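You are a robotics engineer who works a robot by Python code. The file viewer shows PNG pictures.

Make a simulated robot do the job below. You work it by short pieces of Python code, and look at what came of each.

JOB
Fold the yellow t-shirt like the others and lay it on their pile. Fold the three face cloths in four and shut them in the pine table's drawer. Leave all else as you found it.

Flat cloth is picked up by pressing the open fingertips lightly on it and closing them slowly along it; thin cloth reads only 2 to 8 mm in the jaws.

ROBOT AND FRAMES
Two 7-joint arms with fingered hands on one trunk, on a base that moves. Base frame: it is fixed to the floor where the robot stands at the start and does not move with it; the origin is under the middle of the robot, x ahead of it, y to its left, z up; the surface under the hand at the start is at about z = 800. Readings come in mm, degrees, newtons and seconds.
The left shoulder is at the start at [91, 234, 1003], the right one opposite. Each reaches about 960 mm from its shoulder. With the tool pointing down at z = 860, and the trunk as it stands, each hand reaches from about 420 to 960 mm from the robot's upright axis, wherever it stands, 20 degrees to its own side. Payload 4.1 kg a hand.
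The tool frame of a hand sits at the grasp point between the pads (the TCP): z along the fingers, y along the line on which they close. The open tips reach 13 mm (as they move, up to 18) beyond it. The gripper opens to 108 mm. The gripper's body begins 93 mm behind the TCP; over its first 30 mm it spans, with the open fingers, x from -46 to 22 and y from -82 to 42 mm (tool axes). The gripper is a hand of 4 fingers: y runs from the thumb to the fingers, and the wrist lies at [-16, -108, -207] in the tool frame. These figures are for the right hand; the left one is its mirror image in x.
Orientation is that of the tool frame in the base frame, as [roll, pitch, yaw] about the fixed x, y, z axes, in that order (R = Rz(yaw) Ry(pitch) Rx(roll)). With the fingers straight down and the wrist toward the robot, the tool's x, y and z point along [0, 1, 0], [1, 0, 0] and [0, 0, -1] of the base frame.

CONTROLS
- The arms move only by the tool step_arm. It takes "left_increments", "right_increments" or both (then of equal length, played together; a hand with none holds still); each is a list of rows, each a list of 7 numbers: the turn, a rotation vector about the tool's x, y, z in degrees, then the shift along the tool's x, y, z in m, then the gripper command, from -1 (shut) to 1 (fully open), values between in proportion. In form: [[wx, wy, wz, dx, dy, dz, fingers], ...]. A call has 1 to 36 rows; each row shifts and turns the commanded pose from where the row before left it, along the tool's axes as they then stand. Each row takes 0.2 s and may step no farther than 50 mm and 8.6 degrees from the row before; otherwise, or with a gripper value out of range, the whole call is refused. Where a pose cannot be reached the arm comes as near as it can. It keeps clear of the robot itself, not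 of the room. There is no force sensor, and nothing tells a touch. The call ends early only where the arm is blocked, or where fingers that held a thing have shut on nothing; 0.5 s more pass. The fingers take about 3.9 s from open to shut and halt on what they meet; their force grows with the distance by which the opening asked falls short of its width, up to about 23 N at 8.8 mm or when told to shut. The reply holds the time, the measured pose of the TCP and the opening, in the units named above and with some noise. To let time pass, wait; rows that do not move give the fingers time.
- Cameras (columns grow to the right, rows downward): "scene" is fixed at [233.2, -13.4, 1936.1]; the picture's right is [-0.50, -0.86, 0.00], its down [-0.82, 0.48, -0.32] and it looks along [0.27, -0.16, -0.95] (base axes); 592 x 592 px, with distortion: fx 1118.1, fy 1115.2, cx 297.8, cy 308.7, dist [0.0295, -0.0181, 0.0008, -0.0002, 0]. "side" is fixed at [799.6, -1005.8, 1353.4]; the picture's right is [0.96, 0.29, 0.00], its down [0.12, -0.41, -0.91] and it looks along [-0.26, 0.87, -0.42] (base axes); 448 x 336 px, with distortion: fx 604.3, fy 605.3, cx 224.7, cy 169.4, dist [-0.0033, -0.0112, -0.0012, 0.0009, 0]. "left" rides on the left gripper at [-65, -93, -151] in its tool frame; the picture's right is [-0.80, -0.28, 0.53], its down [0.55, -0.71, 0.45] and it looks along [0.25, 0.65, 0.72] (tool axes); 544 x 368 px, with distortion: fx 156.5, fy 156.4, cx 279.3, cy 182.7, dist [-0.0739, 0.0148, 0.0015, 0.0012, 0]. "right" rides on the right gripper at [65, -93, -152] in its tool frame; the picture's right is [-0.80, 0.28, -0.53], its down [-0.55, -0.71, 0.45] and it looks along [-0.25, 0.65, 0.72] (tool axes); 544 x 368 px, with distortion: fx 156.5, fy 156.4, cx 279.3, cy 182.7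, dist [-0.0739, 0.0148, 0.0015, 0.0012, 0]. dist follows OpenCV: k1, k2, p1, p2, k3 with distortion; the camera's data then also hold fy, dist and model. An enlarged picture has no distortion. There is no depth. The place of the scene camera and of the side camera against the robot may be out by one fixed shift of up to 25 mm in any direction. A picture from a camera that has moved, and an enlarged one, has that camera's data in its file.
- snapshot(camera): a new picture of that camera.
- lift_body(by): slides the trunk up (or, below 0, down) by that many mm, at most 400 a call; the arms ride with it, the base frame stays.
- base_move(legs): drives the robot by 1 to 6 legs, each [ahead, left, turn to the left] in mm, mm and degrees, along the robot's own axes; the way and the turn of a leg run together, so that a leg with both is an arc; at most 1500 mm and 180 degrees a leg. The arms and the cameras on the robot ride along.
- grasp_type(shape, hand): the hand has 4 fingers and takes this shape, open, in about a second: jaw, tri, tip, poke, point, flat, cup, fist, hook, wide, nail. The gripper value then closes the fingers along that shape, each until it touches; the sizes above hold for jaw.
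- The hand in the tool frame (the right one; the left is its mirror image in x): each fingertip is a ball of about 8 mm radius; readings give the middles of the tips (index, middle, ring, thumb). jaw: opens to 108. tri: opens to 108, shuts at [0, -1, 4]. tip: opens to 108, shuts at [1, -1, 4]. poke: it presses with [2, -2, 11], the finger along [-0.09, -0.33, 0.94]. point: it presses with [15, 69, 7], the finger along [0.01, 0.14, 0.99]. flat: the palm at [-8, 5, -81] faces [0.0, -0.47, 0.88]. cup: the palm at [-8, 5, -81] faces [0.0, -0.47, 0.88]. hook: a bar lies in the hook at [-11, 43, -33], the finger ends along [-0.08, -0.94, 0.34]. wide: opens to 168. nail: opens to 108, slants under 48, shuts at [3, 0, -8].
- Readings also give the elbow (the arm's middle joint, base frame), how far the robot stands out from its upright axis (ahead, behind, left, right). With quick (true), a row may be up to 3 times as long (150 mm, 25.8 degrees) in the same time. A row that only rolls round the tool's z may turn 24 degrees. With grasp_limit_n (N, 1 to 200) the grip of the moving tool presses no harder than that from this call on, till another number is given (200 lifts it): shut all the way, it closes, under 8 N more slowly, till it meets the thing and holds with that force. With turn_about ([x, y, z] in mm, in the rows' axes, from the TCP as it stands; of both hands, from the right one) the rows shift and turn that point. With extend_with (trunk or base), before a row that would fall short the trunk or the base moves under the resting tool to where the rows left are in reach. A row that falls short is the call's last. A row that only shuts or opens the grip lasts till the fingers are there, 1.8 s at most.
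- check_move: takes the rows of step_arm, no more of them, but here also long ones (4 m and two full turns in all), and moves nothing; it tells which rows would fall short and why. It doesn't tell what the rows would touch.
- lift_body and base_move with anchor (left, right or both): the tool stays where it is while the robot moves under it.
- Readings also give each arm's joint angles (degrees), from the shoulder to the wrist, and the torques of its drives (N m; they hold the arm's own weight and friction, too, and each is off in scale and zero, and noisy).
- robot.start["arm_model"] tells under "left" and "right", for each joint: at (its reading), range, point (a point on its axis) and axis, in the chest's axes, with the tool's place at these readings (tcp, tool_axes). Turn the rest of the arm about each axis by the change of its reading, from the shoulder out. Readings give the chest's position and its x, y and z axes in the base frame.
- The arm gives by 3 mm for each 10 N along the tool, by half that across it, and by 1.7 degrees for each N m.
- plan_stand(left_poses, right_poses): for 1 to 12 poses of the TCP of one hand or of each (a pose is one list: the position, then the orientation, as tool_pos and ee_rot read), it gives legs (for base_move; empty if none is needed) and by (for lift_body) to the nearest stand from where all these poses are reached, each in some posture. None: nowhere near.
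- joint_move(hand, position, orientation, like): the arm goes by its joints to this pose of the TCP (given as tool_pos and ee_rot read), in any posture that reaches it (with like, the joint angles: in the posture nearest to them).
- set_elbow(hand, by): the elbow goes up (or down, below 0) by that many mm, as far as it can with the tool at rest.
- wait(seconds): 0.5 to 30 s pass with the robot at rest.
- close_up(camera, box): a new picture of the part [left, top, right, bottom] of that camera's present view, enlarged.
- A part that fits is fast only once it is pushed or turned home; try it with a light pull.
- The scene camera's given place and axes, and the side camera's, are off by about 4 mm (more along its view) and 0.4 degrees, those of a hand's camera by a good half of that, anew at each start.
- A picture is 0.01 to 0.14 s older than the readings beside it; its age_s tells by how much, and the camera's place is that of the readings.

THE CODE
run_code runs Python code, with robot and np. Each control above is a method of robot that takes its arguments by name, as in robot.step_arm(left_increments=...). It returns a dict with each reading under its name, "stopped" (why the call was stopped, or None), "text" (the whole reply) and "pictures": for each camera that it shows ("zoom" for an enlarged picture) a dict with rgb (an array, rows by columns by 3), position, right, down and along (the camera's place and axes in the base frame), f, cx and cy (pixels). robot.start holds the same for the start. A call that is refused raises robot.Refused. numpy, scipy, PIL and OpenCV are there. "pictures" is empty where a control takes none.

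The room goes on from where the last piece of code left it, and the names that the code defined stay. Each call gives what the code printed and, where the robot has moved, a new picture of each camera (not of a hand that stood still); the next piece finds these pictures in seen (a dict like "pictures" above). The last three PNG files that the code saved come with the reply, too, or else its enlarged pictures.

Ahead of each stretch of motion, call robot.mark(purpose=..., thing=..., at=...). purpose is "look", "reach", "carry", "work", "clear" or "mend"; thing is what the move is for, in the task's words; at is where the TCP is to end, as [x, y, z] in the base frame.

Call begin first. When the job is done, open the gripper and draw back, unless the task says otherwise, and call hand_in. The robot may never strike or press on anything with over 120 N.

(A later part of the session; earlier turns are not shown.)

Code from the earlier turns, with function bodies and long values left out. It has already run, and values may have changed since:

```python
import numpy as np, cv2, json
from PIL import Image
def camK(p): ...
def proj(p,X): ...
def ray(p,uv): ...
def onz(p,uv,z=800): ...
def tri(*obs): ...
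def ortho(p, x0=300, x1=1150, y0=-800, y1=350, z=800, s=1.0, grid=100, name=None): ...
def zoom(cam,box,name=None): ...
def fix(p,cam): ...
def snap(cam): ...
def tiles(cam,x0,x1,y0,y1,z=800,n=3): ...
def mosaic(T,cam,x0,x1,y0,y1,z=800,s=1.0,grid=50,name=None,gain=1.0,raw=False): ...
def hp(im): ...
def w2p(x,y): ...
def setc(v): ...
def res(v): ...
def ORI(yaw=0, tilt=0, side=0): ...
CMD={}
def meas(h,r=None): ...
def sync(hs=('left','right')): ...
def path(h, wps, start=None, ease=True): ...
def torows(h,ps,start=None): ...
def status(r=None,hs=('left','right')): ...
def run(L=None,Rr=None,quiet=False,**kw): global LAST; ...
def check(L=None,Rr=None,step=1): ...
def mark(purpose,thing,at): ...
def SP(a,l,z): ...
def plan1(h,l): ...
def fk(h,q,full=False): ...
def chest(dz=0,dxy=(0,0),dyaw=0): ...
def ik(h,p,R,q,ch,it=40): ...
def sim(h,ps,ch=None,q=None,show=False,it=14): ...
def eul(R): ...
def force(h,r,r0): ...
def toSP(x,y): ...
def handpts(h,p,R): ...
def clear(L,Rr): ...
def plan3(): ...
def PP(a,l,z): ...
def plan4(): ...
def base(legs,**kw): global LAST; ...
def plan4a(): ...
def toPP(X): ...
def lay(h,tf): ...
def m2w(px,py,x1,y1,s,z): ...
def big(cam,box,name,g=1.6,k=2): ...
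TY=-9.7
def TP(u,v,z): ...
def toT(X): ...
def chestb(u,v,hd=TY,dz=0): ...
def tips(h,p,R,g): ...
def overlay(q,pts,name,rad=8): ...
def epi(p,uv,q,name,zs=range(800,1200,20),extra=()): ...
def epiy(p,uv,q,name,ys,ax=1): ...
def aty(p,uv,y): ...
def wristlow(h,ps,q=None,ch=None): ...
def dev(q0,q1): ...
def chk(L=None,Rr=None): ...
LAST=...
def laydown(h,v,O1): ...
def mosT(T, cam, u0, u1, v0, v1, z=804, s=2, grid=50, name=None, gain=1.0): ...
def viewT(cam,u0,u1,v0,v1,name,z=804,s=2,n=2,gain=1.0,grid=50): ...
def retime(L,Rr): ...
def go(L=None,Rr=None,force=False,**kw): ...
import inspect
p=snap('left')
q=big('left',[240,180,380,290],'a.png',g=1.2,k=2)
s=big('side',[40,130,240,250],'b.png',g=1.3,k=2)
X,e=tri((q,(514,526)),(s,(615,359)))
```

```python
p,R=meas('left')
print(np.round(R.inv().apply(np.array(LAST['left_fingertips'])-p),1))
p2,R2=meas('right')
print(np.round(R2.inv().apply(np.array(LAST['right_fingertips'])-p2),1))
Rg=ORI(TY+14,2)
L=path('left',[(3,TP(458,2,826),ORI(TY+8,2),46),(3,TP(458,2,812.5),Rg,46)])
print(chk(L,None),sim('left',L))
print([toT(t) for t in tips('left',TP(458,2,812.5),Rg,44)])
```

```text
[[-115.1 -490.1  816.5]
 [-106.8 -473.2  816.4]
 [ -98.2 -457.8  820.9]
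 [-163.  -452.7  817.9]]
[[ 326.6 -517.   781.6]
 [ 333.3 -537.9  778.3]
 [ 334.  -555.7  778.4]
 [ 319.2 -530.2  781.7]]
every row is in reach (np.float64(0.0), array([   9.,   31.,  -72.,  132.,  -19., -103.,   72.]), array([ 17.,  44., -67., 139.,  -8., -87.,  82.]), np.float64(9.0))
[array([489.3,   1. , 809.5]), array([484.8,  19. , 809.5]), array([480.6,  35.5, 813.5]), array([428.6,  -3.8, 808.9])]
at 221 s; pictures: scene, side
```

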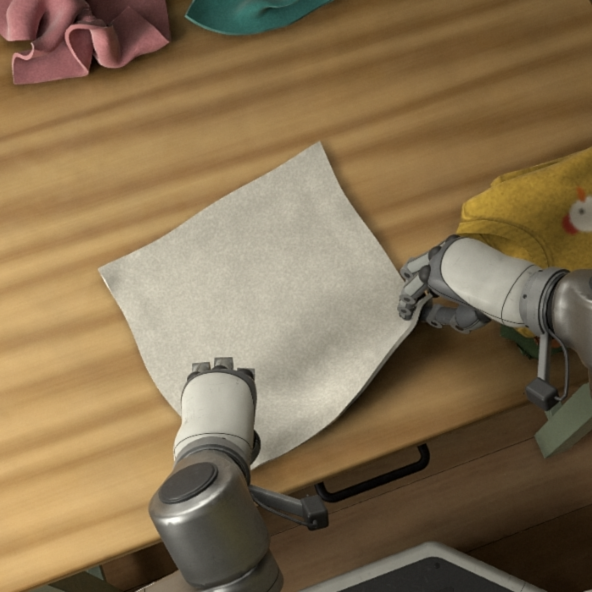

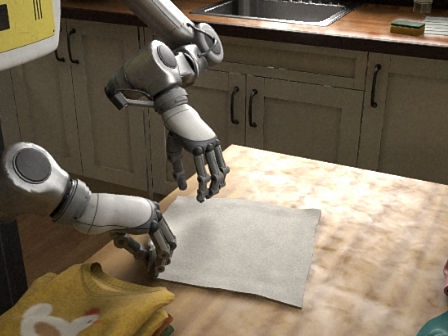

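```python
print(LAST['left_fingertips'],LAST['right_fingertips'])
mark('reach','white face cloth',TP(459,2,812.5))
L=path('left',[(4,TP(459,2,826),ORI(TY+10,2),46),(3,TP(459,2,812.5),Rg,46)])
L+=path('left',[(12,None,None,0)],start=list(L[-1]))
L+=[L[-1]]*2
go(L,None)
print(LAST['left_fingertips'])
q=big('left',[240,150,380,260],'a.png',g=1.1,k=2)
s=big('side',[120,140,260,240],'b.png',g=0.95,k=2)
```

```text
[[-9.0, 29.1, 3.6], [9.8, 28.7, 4.3], [27.6, 29.1, 0.4], [2.0, -30.7, 3.5]] [[11.4, 9.6, 5.5], [-10.6, 7.9, 4.3], [-27.0, 2.7, -0.3], [2.3, -1.5, 0.8]]
clear 134 every row is in reach
left 0.0 [  12.   33.  -72.  132.  -17. -104.   71.] [ 18.  45. -70. 140.  -7. -85.  86.]
left pos [452.7 -75.4 814.6] err [-0.1 -0.   2.1] roterr [-0.2 -0.4  0.1] gap 9.8 q [11.9, 33.1, -69.9, 132.9, -18.3, -103.7, 85.6] elb [278.0, 252.0, 927.0]
t 226.8 stopped None
[[-7.0, 12.5, 4.6], [9.9, 12.5, 1.5], [27.7, 9.1, -0.5], [-1.0, -2.9, 0.4]]
at 227 s; pictures: scene, left, side, a.png, b.png
```

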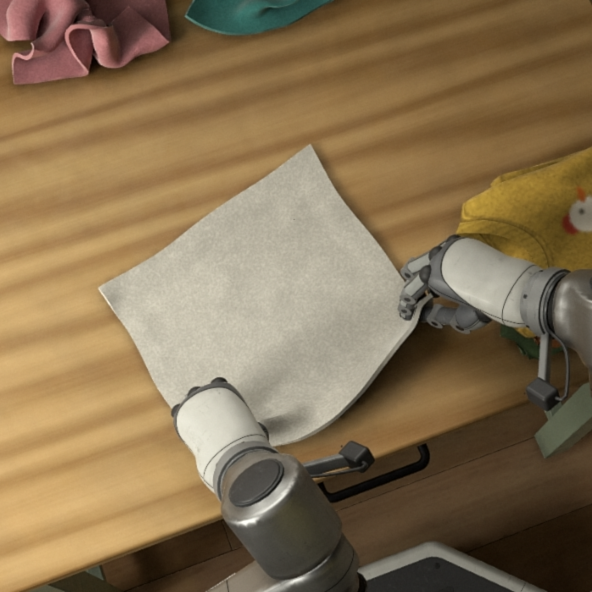

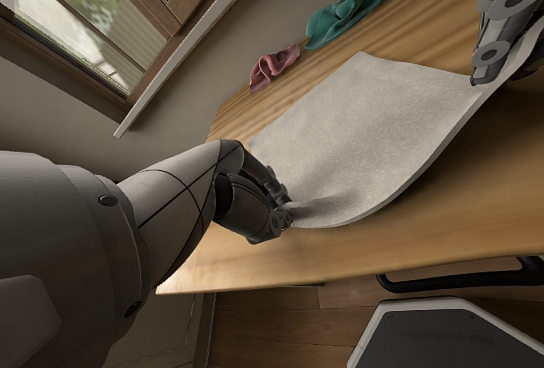

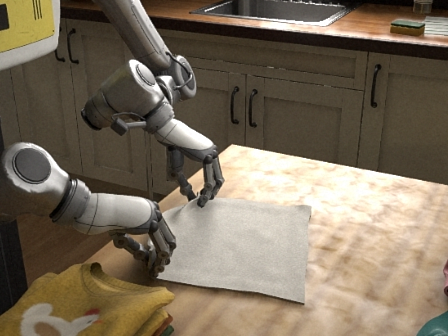

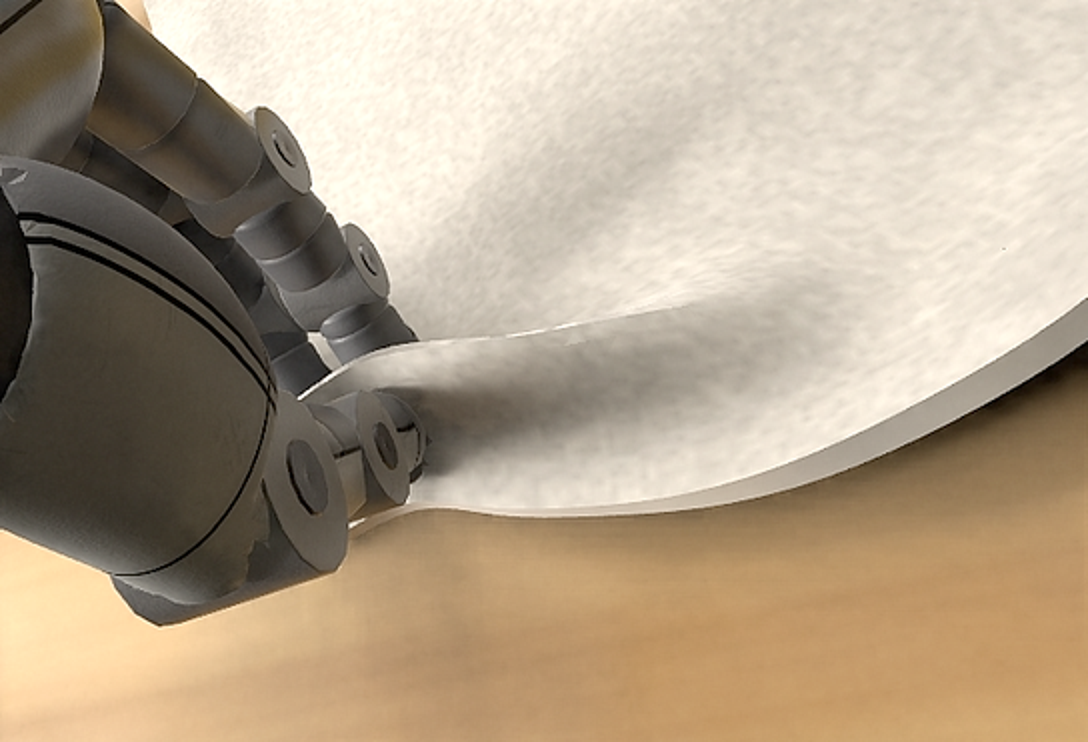

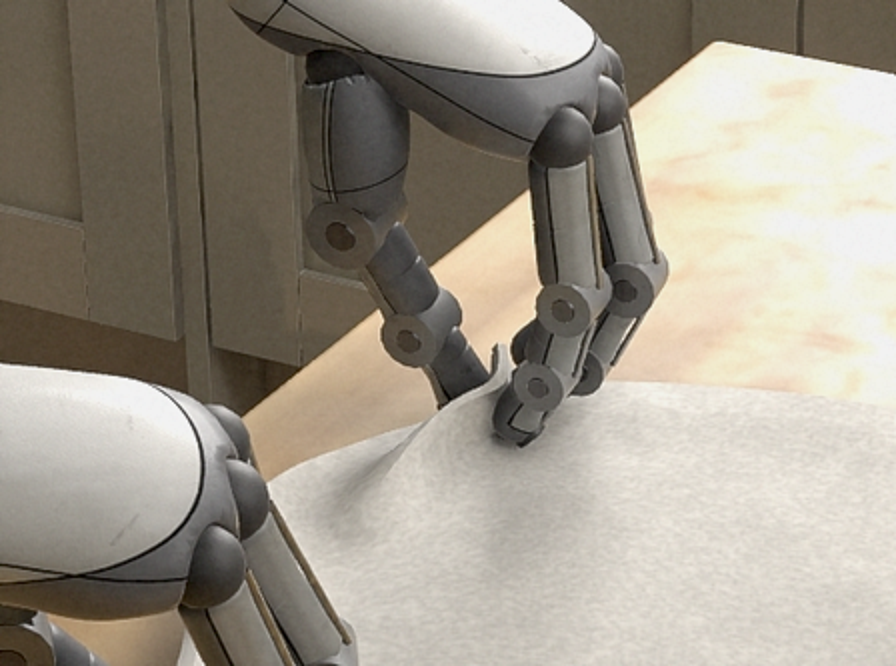

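```python
T=viewT('scene',370,800,-300,200,'a.png')
q=big('right',[200,120,360,240],'b.png',g=1.2,k=2)
s=big('side',[120,200,220,300],'c.png',g=1.1,k=2)
```

```text
at 227 s; pictures: a.png, b.png, c.png
```

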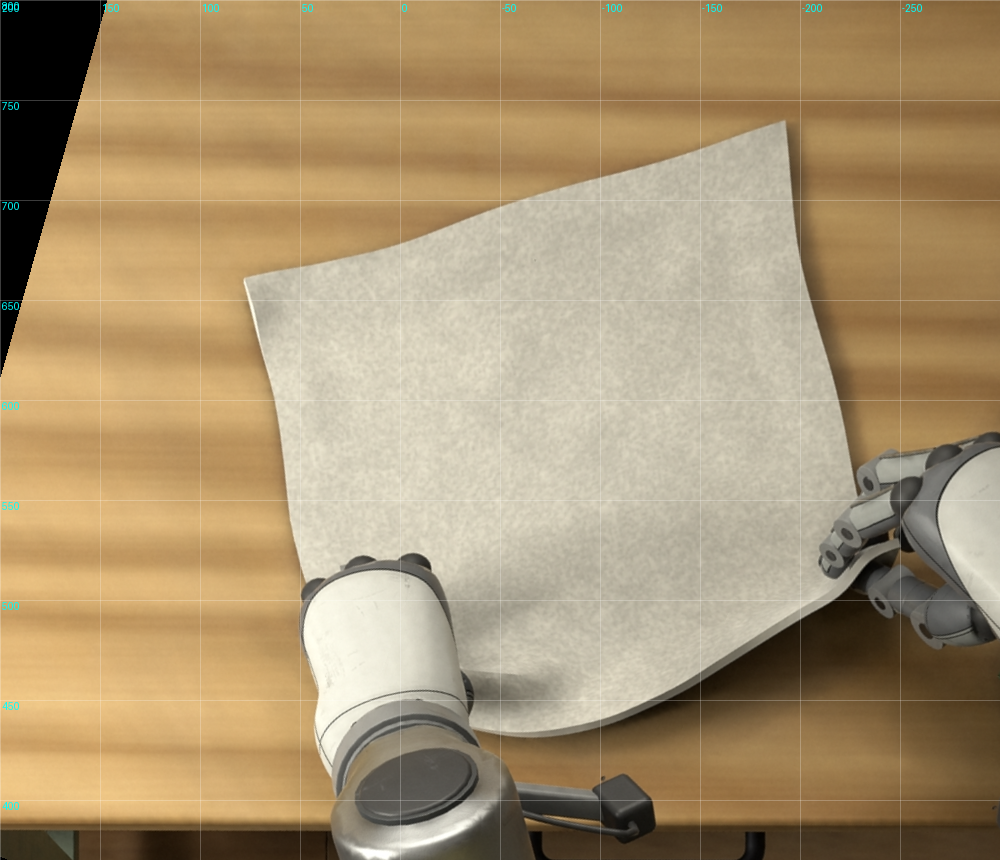

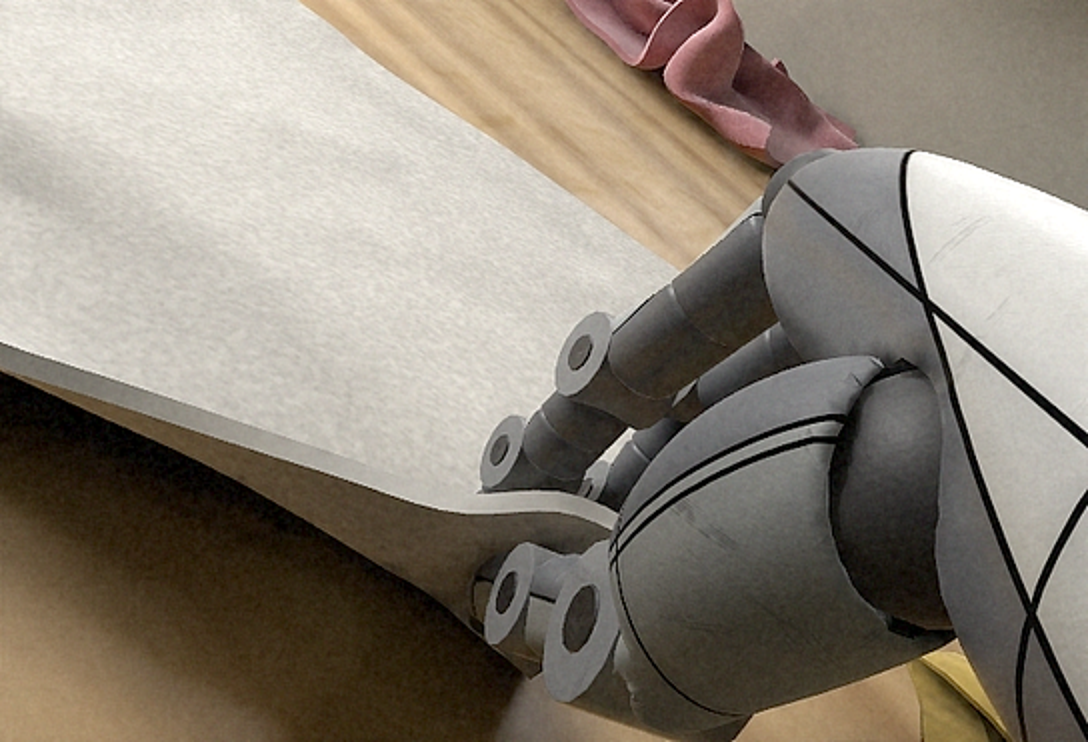

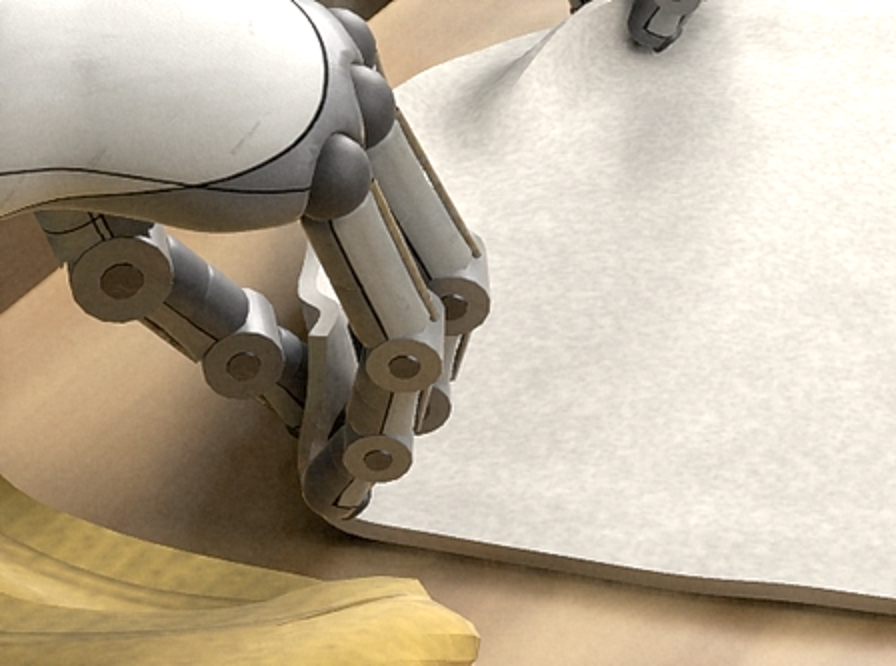

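```python
def CF(o,ang,a,b,z):
    # cloth frame: origin o (u,v), forward axis at ang (table frame), a forward, b to the left
    c,s_=np.cos(np.radians(ang)),np.sin(np.radians(ang))
    return TP(o[0]+a*c-b*s_,o[1]+a*s_+b*c,z)
FL,FR=(661,78),(739,-193)
L=path('left',[(3,CF(FL,16,-205,-20,845),ORI(TY+14,0),0),(4,CF(FL,16,-150,-24,872),ORI(TY+12,-12),0),(4,CF(FL,16,-95,-24,852),ORI(TY+12,-22),0),(3,CF(FL,16,-70,-23,832),ORI(TY+12,-25),0)])
Rr=path('right',[(3,CF(FR,16,-215,30,862),ORI(TY+28,8,9),0),(4,CF(FR,16,-140,28,895),ORI(TY+24,-8,7),0),(4,CF(FR,16,-70,25,862),ORI(TY+20,-22,5),0),(3,CF(FR,16,-38,23,832),ORI(TY+18,-25,4),0)])
print([round(np.linalg.norm(a[0]-b[0])) for a,b in zip(L,Rr)])
mark('work','white face cloth',L[-1][0])
go(L,Rr)
T=viewT('scene',400,830,-300,200,'a.png')
s=big('side',[170,150,350,320],'b.png',g=0.95,k=2)
```

```text
[234, 233, 233, 233, 232, 232, 231, 232, 232, 233, 235, 236, 237, 238]
clear 84 every row is in reach
left 0.0 [  13.   30.  -69.  113.  -16. -112.   67.] [  28.   33.  -41.  137.   32. -104.   85.]
right 0.0 [ 21.  33. -75.  90.  -6. -71.  55.] [ 62.  55. -70. 134.  61. -45.  70.]
left pos [597.  -64.  832.3] err [-0.6  1.   0.3] roterr [ 0.  -0.2 -0.1] gap 4.8 q [30.5, 35.3, -45.6, 115.2, 36.0, -101.1, 72.3] elb [402.0, 233.0, 991.0]
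right pos [ 655.4 -295.5  831.8] err [-0.2  0.6 -0.2] roterr [ 0.1 -0.   0.3] gap 0.0 q [61.5, 33.2, -74.6, 91.3, 60.5, -70.4, 55.3] elb [399.0, -561.0, 1123.0]
t 230.1 stopped None
at 230 s; pictures: scene, right, left, side, a.png, b.png
```

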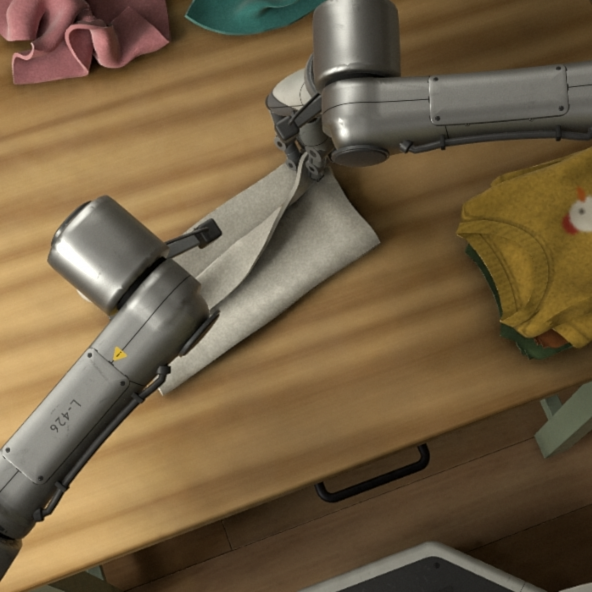

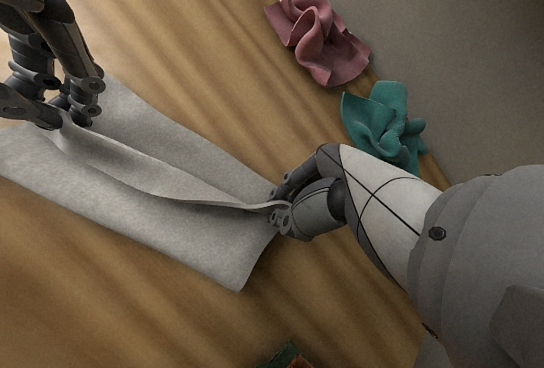

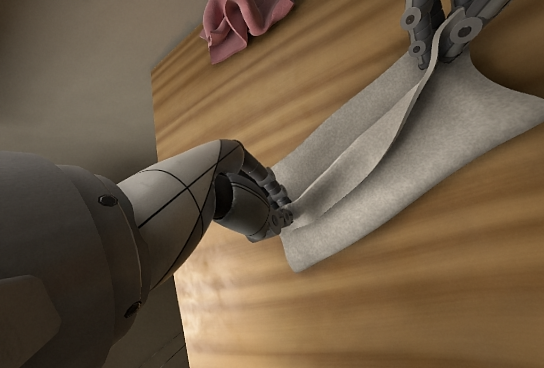

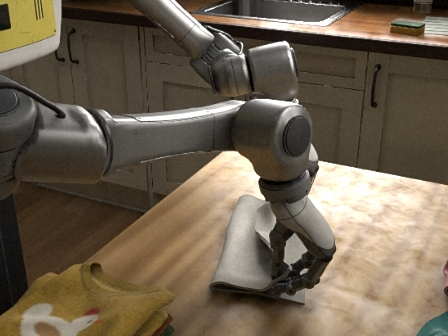

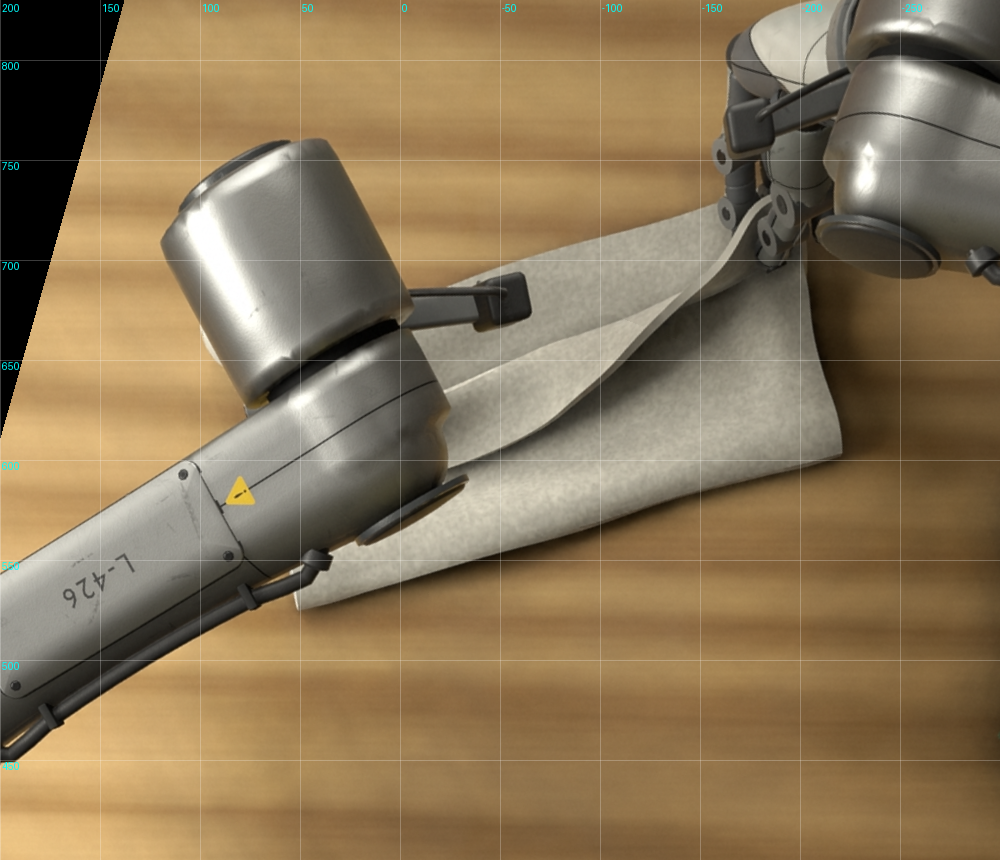

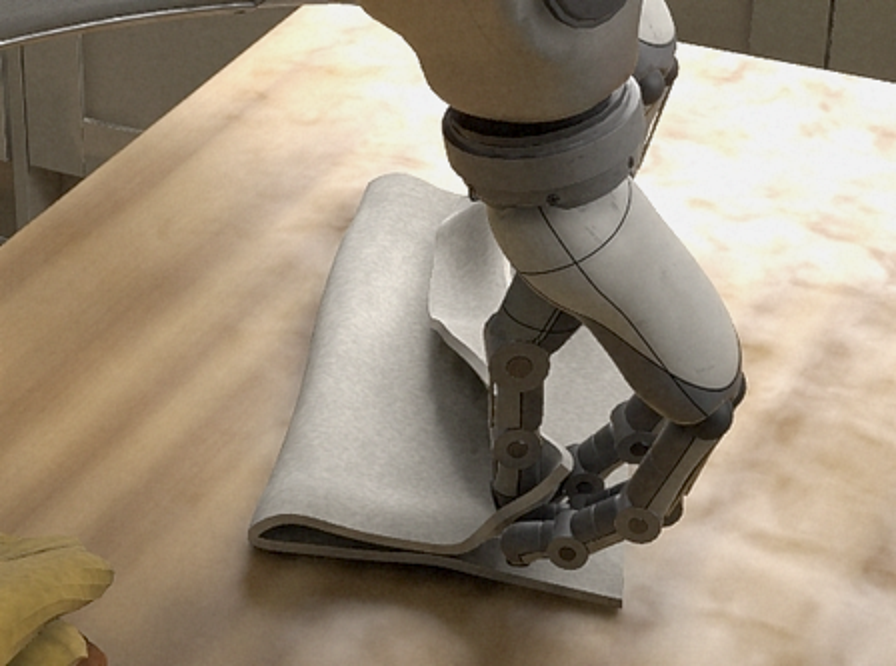

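```python
L=path('left',[(3,CF(FL,16,-64,-21,836),None,20),(3,CF(FL,16,-48,-8,858),ORI(TY+8,-20),36),(4,CF(FL,16,-35,40,915),ORI(TY-5,-10),50)])
Rr=path('right',[(6,CF(FR,16,-35,22,831),None,0),(3,CF(FR,16,-27,20,834),None,20),(3,CF(FR,16,-5,12,858),ORI(TY+20,-22,4),38),(4,CF(FR,16,0,0,915),ORI(TY+45,-8,2),64)])
mark('clear','white face cloth',Rr[-1][0])
go(L,Rr)
T=viewT('scene',400,830,-300,200,'a.png')
s=big('side',[170,150,350,320],'b.png',g=0.95,k=2)
```

```text
clear 85 every row is in reach
left 0.0 [  29.   35.  -46.  114.   35. -101.   56.] [ 32.  50. -40. 127.  37. -90.  72.]
right 0.0 [ 62.  32. -75.  86.  61. -70.  26.] [ 64.  42. -71.  97.  64. -57.  55.]
left pos [625.3   2.7 914.1] err [-0.2  1.3 -0.9] roterr [-0.2  0.1 -0.2] gap 47.8 q [28.0, 49.7, -39.0, 128.1, 36.1, -90.6, 56.0] elb [386.0, 317.0, 1042.0]
right pos [ 696.2 -313.6  914.5] err [ 0.3  1.2 -0.5] roterr [ 0.1 -0.2 -0. ] gap 56.8 q [64.2, 42.0, -70.9, 98.4, 62.8, -56.9, 27.3] elb [386.0, -607.0, 1165.0]
t 234.2 stopped None
at 234 s; pictures: scene, right, left, side, a.png, b.png
```

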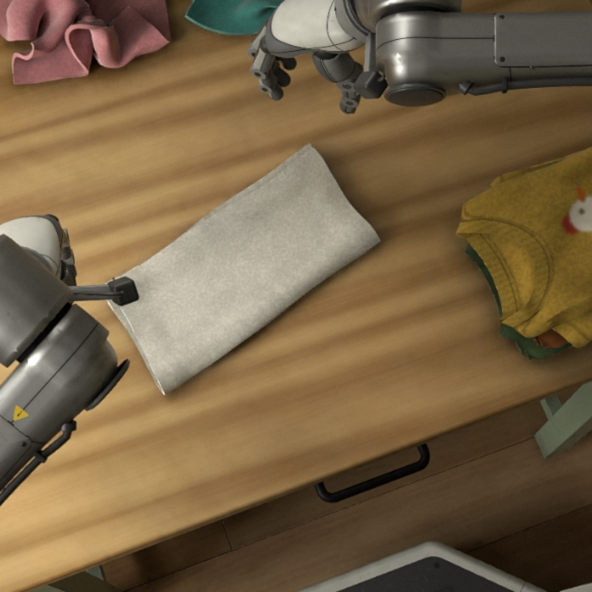

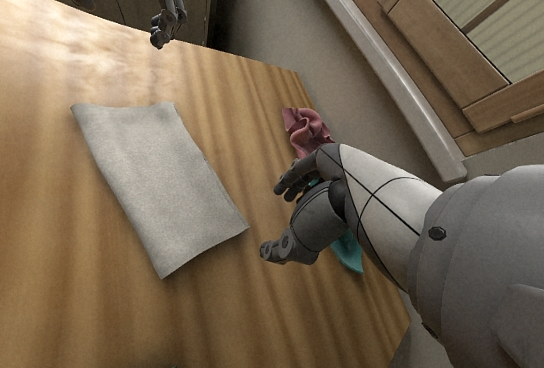

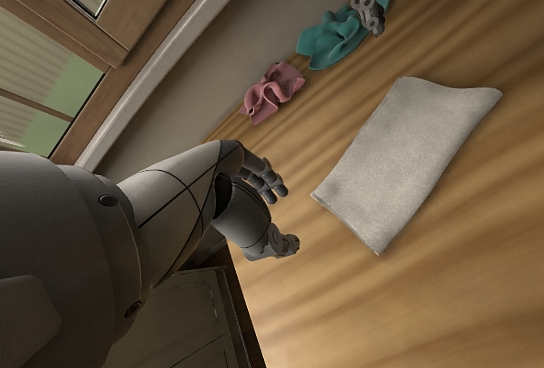

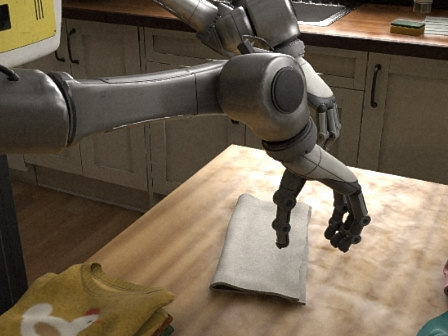

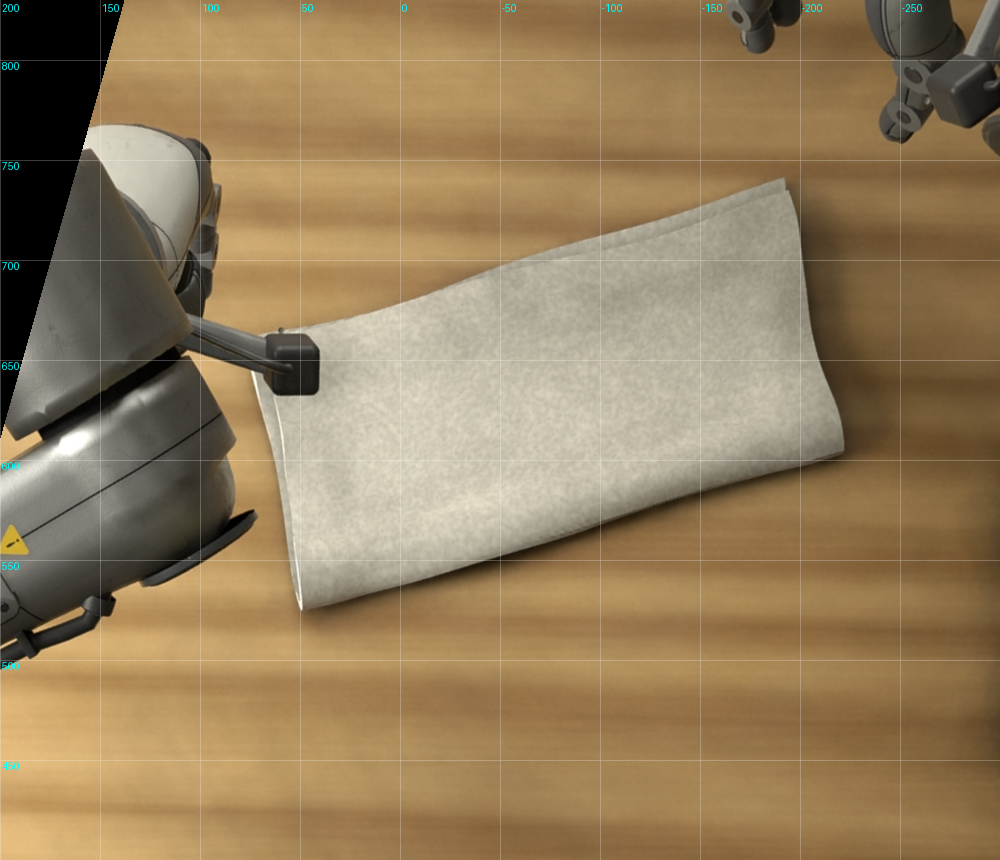

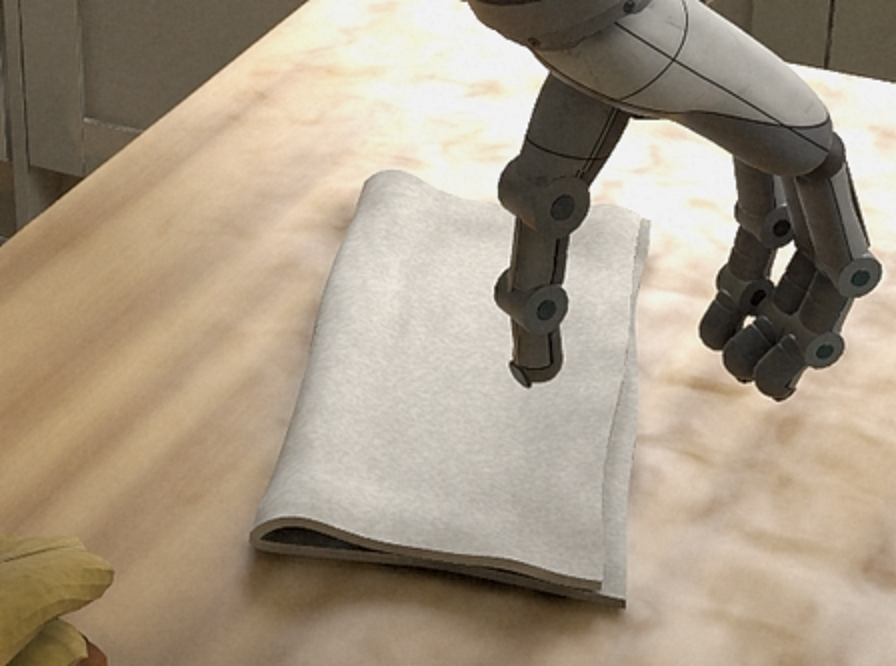

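```python
C0=(564.5,-85)  # middle of the fold line
Rp=ORI(TY+106,1)
Pp=CF(C0,16,62,-2,815.5)
Rr=path('right',[(7,CF(C0,16,85,-25,865),ORI(TY+98,0),92),(4,Pp,Rp,92)])
print(toT(Pp),chk(None,Rr),sim('right',Rr),clear([tuple(CMD['left'])],Rr))
R2=path('right',[(6,Pp+[0,0,125],None,0),(8,TP(475,-262,935),ORI(TY+90,-15),0),(4,TP(475,-240,880),ORI(TY+90,-28),0),(5,TP(475,-185,834),ORI(TY+90,-35),0)],start=list(Rr[-1]))
print(chk(None,Rr+R2),sim('right',Rr+R2,show=3))
```

```text
[624.6 -69.8 815.5] every row is in reach (np.float64(0.0), array([ 61.,  28., -74.,  90.,  65., -56., -44.]), array([ 65.,  42., -71.,  98.,  91., -50.,  24.]), np.float64(12.0)) (102, 10, (np.int64(0), np.int64(2)))
0 [ 693. -309.  913.] [ 64.  42. -71.  98.  65. -56.  24.] 0.0 0.0 elb [ 388. -603. 1164.] wr [ 645. -377. 1132.]
3 [ 663. -249.  894.] [ 65.  38. -73.  97.  78. -50.  -5.] 0.0 0.0 elb [ 400. -584. 1157.] wr [ 642. -346. 1106.]
6 [ 629. -194.  865.] [ 64.  32. -73.  94.  90. -51. -33.] 0.0 0.0 elb [ 413. -550. 1138.] wr [ 642. -303. 1072.]
9 [ 607. -176.  821.] [ 61.  28. -74.  91.  91. -52. -43.] 0.0 0.0 elb [ 410. -532. 1111.] wr [ 634. -285. 1027.]
12 [ 604. -174.  848.] [ 63.  30. -73.  94.  92. -53. -41.] 0.0 0.0 elb [ 412. -539. 1123.] wr [ 632. -283. 1053.]
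15 [ 604. -174.  931.] [ 68.  34. -69. 100.  95. -57. -35.] 0.0 0.0 elb [ 421. -553. 1167.] wr [ 632. -283. 1136.]
18 [ 576. -200.  940.] [ 67.  39. -70. 109.  93. -57. -29.] 0.0 0.0 elb [ 405. -585. 1176.] wr [ 601. -304. 1148.]
21 [ 481. -286.  938.] [ 63.  55. -73. 131.  80. -57. -12.] 0.0 0.0 elb [ 336. -669. 1195.] wr [ 496. -368. 1157.]
24 [ 424. -338.  935.] [ 59.  63. -75. 142.  69. -63.   2.] 3.9 0.5 elb [ 292. -703. 1204.] wr [ 434. -393. 1162.]
27 [ 427. -324.  895.] [ 61.  52. -81. 138.  63. -73.   9.] 0.0 0.0 elb [ 339. -660. 1173.] wr [ 441. -335. 1128.]
30 [ 432. -292.  856.] [ 62.  42. -87. 131.  60. -78.  13.] 0.0 0.0 elb [ 376. -608. 1142.] wr [ 451. -278. 1089.]
33 [ 437. -262.  834.] [ 63.  35. -89. 125.  59. -80.  15.] 0.0 0.0 elb [ 398. -568. 1127.] wr [ 458. -235. 1066.]
every row is in reach (np.float64(6.4), array([ 59.,  28., -89.,  90.,  59., -80., -44.]), array([ 69.,  63., -69., 142.,  96., -50.,  24.]), np.float64(12.0))
at 234 s; pictures: scene, side
```

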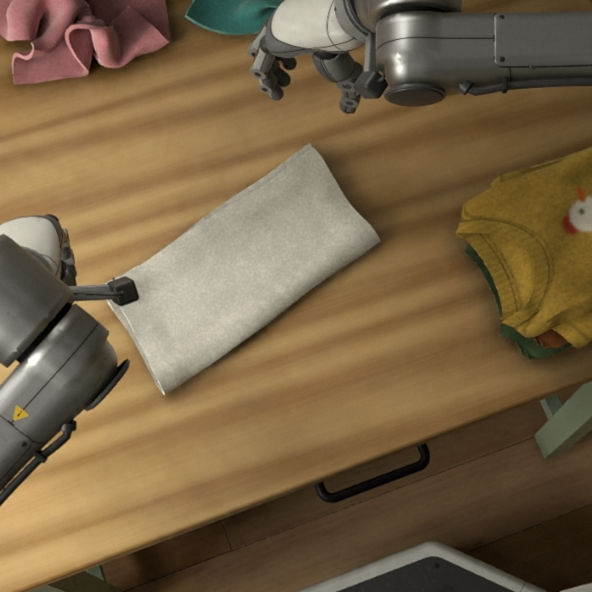

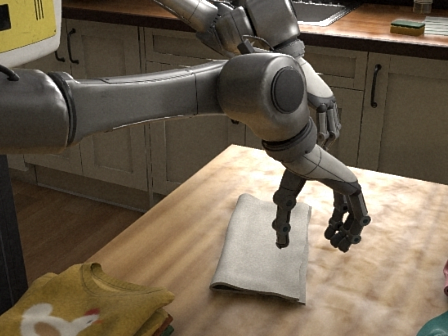

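```python
Pp=CF(C0,16,62,-4,815.5)
Rr=path('right',[(8,CF(C0,16,72,-15,858),ORI(TY+102,0),92),(4,Pp,Rp,92)])
Rr+=path('right',[(19,None,None,0)],start=list(Rr[-1]));Rr+=[Rr[-1]]*2
mark('reach','white face cloth',Pp)
go(None,Rr)
print(LAST['right_fingertips'])
q=big('left',[250,40,450,240],'a.png',g=1.2,k=2)
s=big('side',[170,150,350,320],'b.png',g=0.95,k=2)
q2=big('right',[180,120,360,280],'c.png',g=1.2,k=2)
```

```text
clear 104 every row is in reach
right 0.0 [ 61.  28. -75.  90.  64. -56. -44.] [ 65.  42. -71.  99.  92. -50.  24.]
right pos [ 604.8 -174.   817.3] err [0.6 2.1 1.8] roterr [-0.  -0.   0.1] gap 18.2 q [60.9, 28.2, -74.1, 90.9, 90.9, -51.9, -43.1] elb [407.0, -533.0, 1108.0]
t 244.0 stopped None
[[7.8, 16.4, 3.2], [-10.0, 17.5, 3.6], [-28.2, 16.4, 0.9], [1.1, -9.9, 0.5]]
at 244 s; pictures: scene, right, side, a.png, b.png, c.png
```

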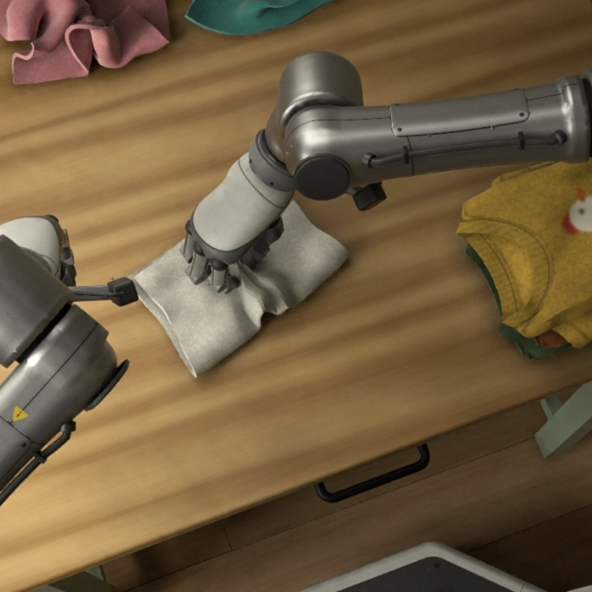

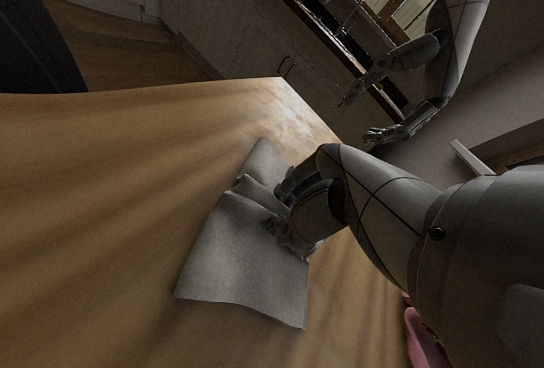

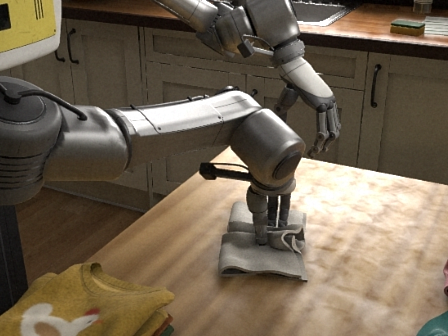

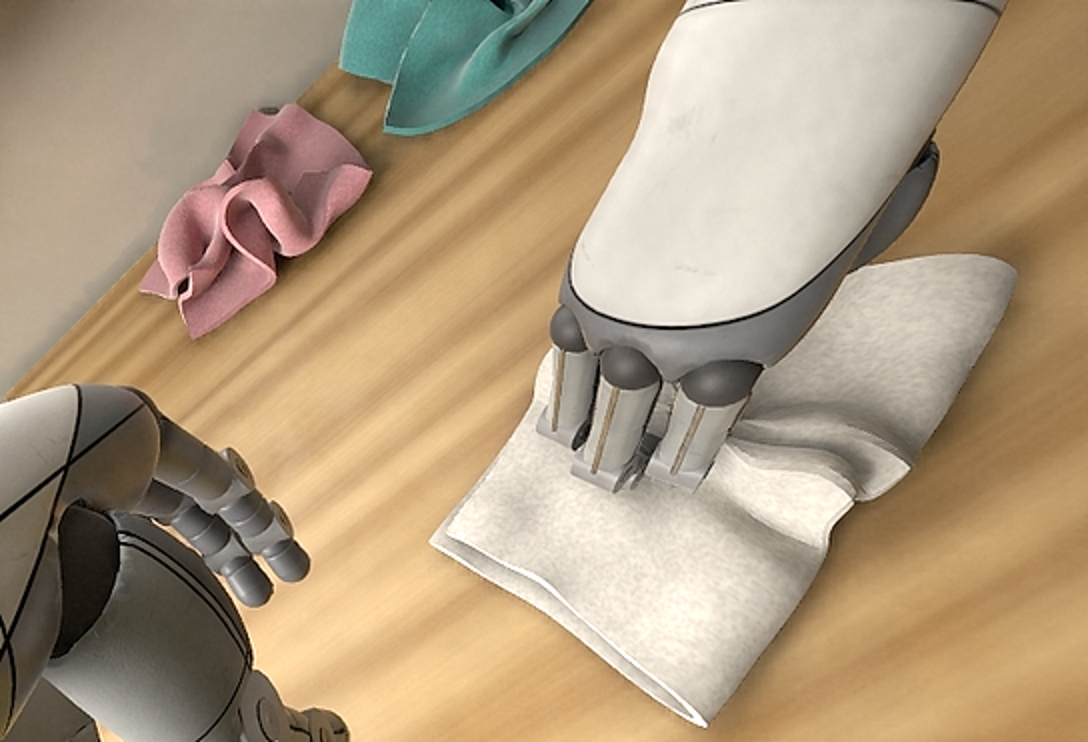

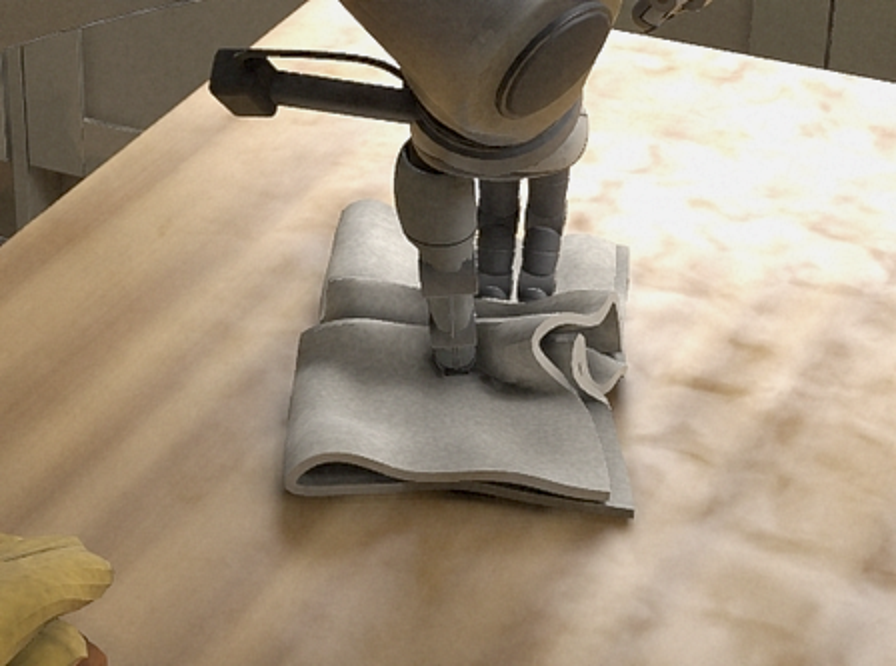

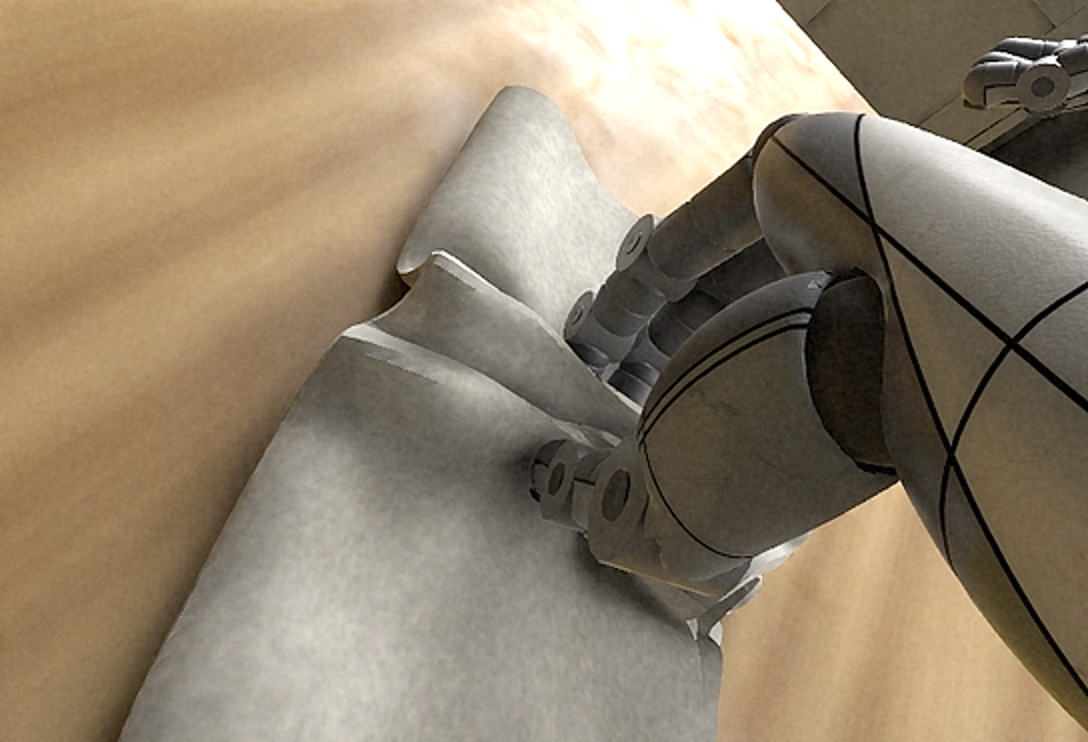

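```python
R2=path('right',[(7,Pp+[0,0,112],None,0),(8,TP(490,-235,930),ORI(TY+90,-18),0)])
mark('work','white face cloth',R2[-1][0])
go(None,R2)
print(LAST['right_fingertips'])
q=big('left',[330,20,530,220],'a.png',g=1.2,k=2)
s=big('side',[70,130,250,320],'b.png',g=1.1,k=2)
q2=big('right',[180,120,360,280],'c.png',g=1.2,k=2)
```

```text
clear 87 every row is in reach
right 0.0 [ 61.  28. -79.  91.  69. -65. -44.] [ 68.  57. -69. 138.  96. -52.   6.]
right pos [ 442.8 -313.3  929.8] err [-0.6  0.9 -0.2] roterr [ 0.2 -0.   0.1] gap 13.0 q [64.3, 56.6, -78.8, 139.2, 68.7, -64.8, 6.2] elb [331.0, -675.0, 1204.0]
t 247.5 stopped None
[[9.0, 13.0, 2.0], [-10.5, 15.1, 2.6], [-28.8, 13.4, 0.7], [-0.1, -12.7, 3.1]]
at 248 s; pictures: scene, right, side, a.png, b.png, c.png
```

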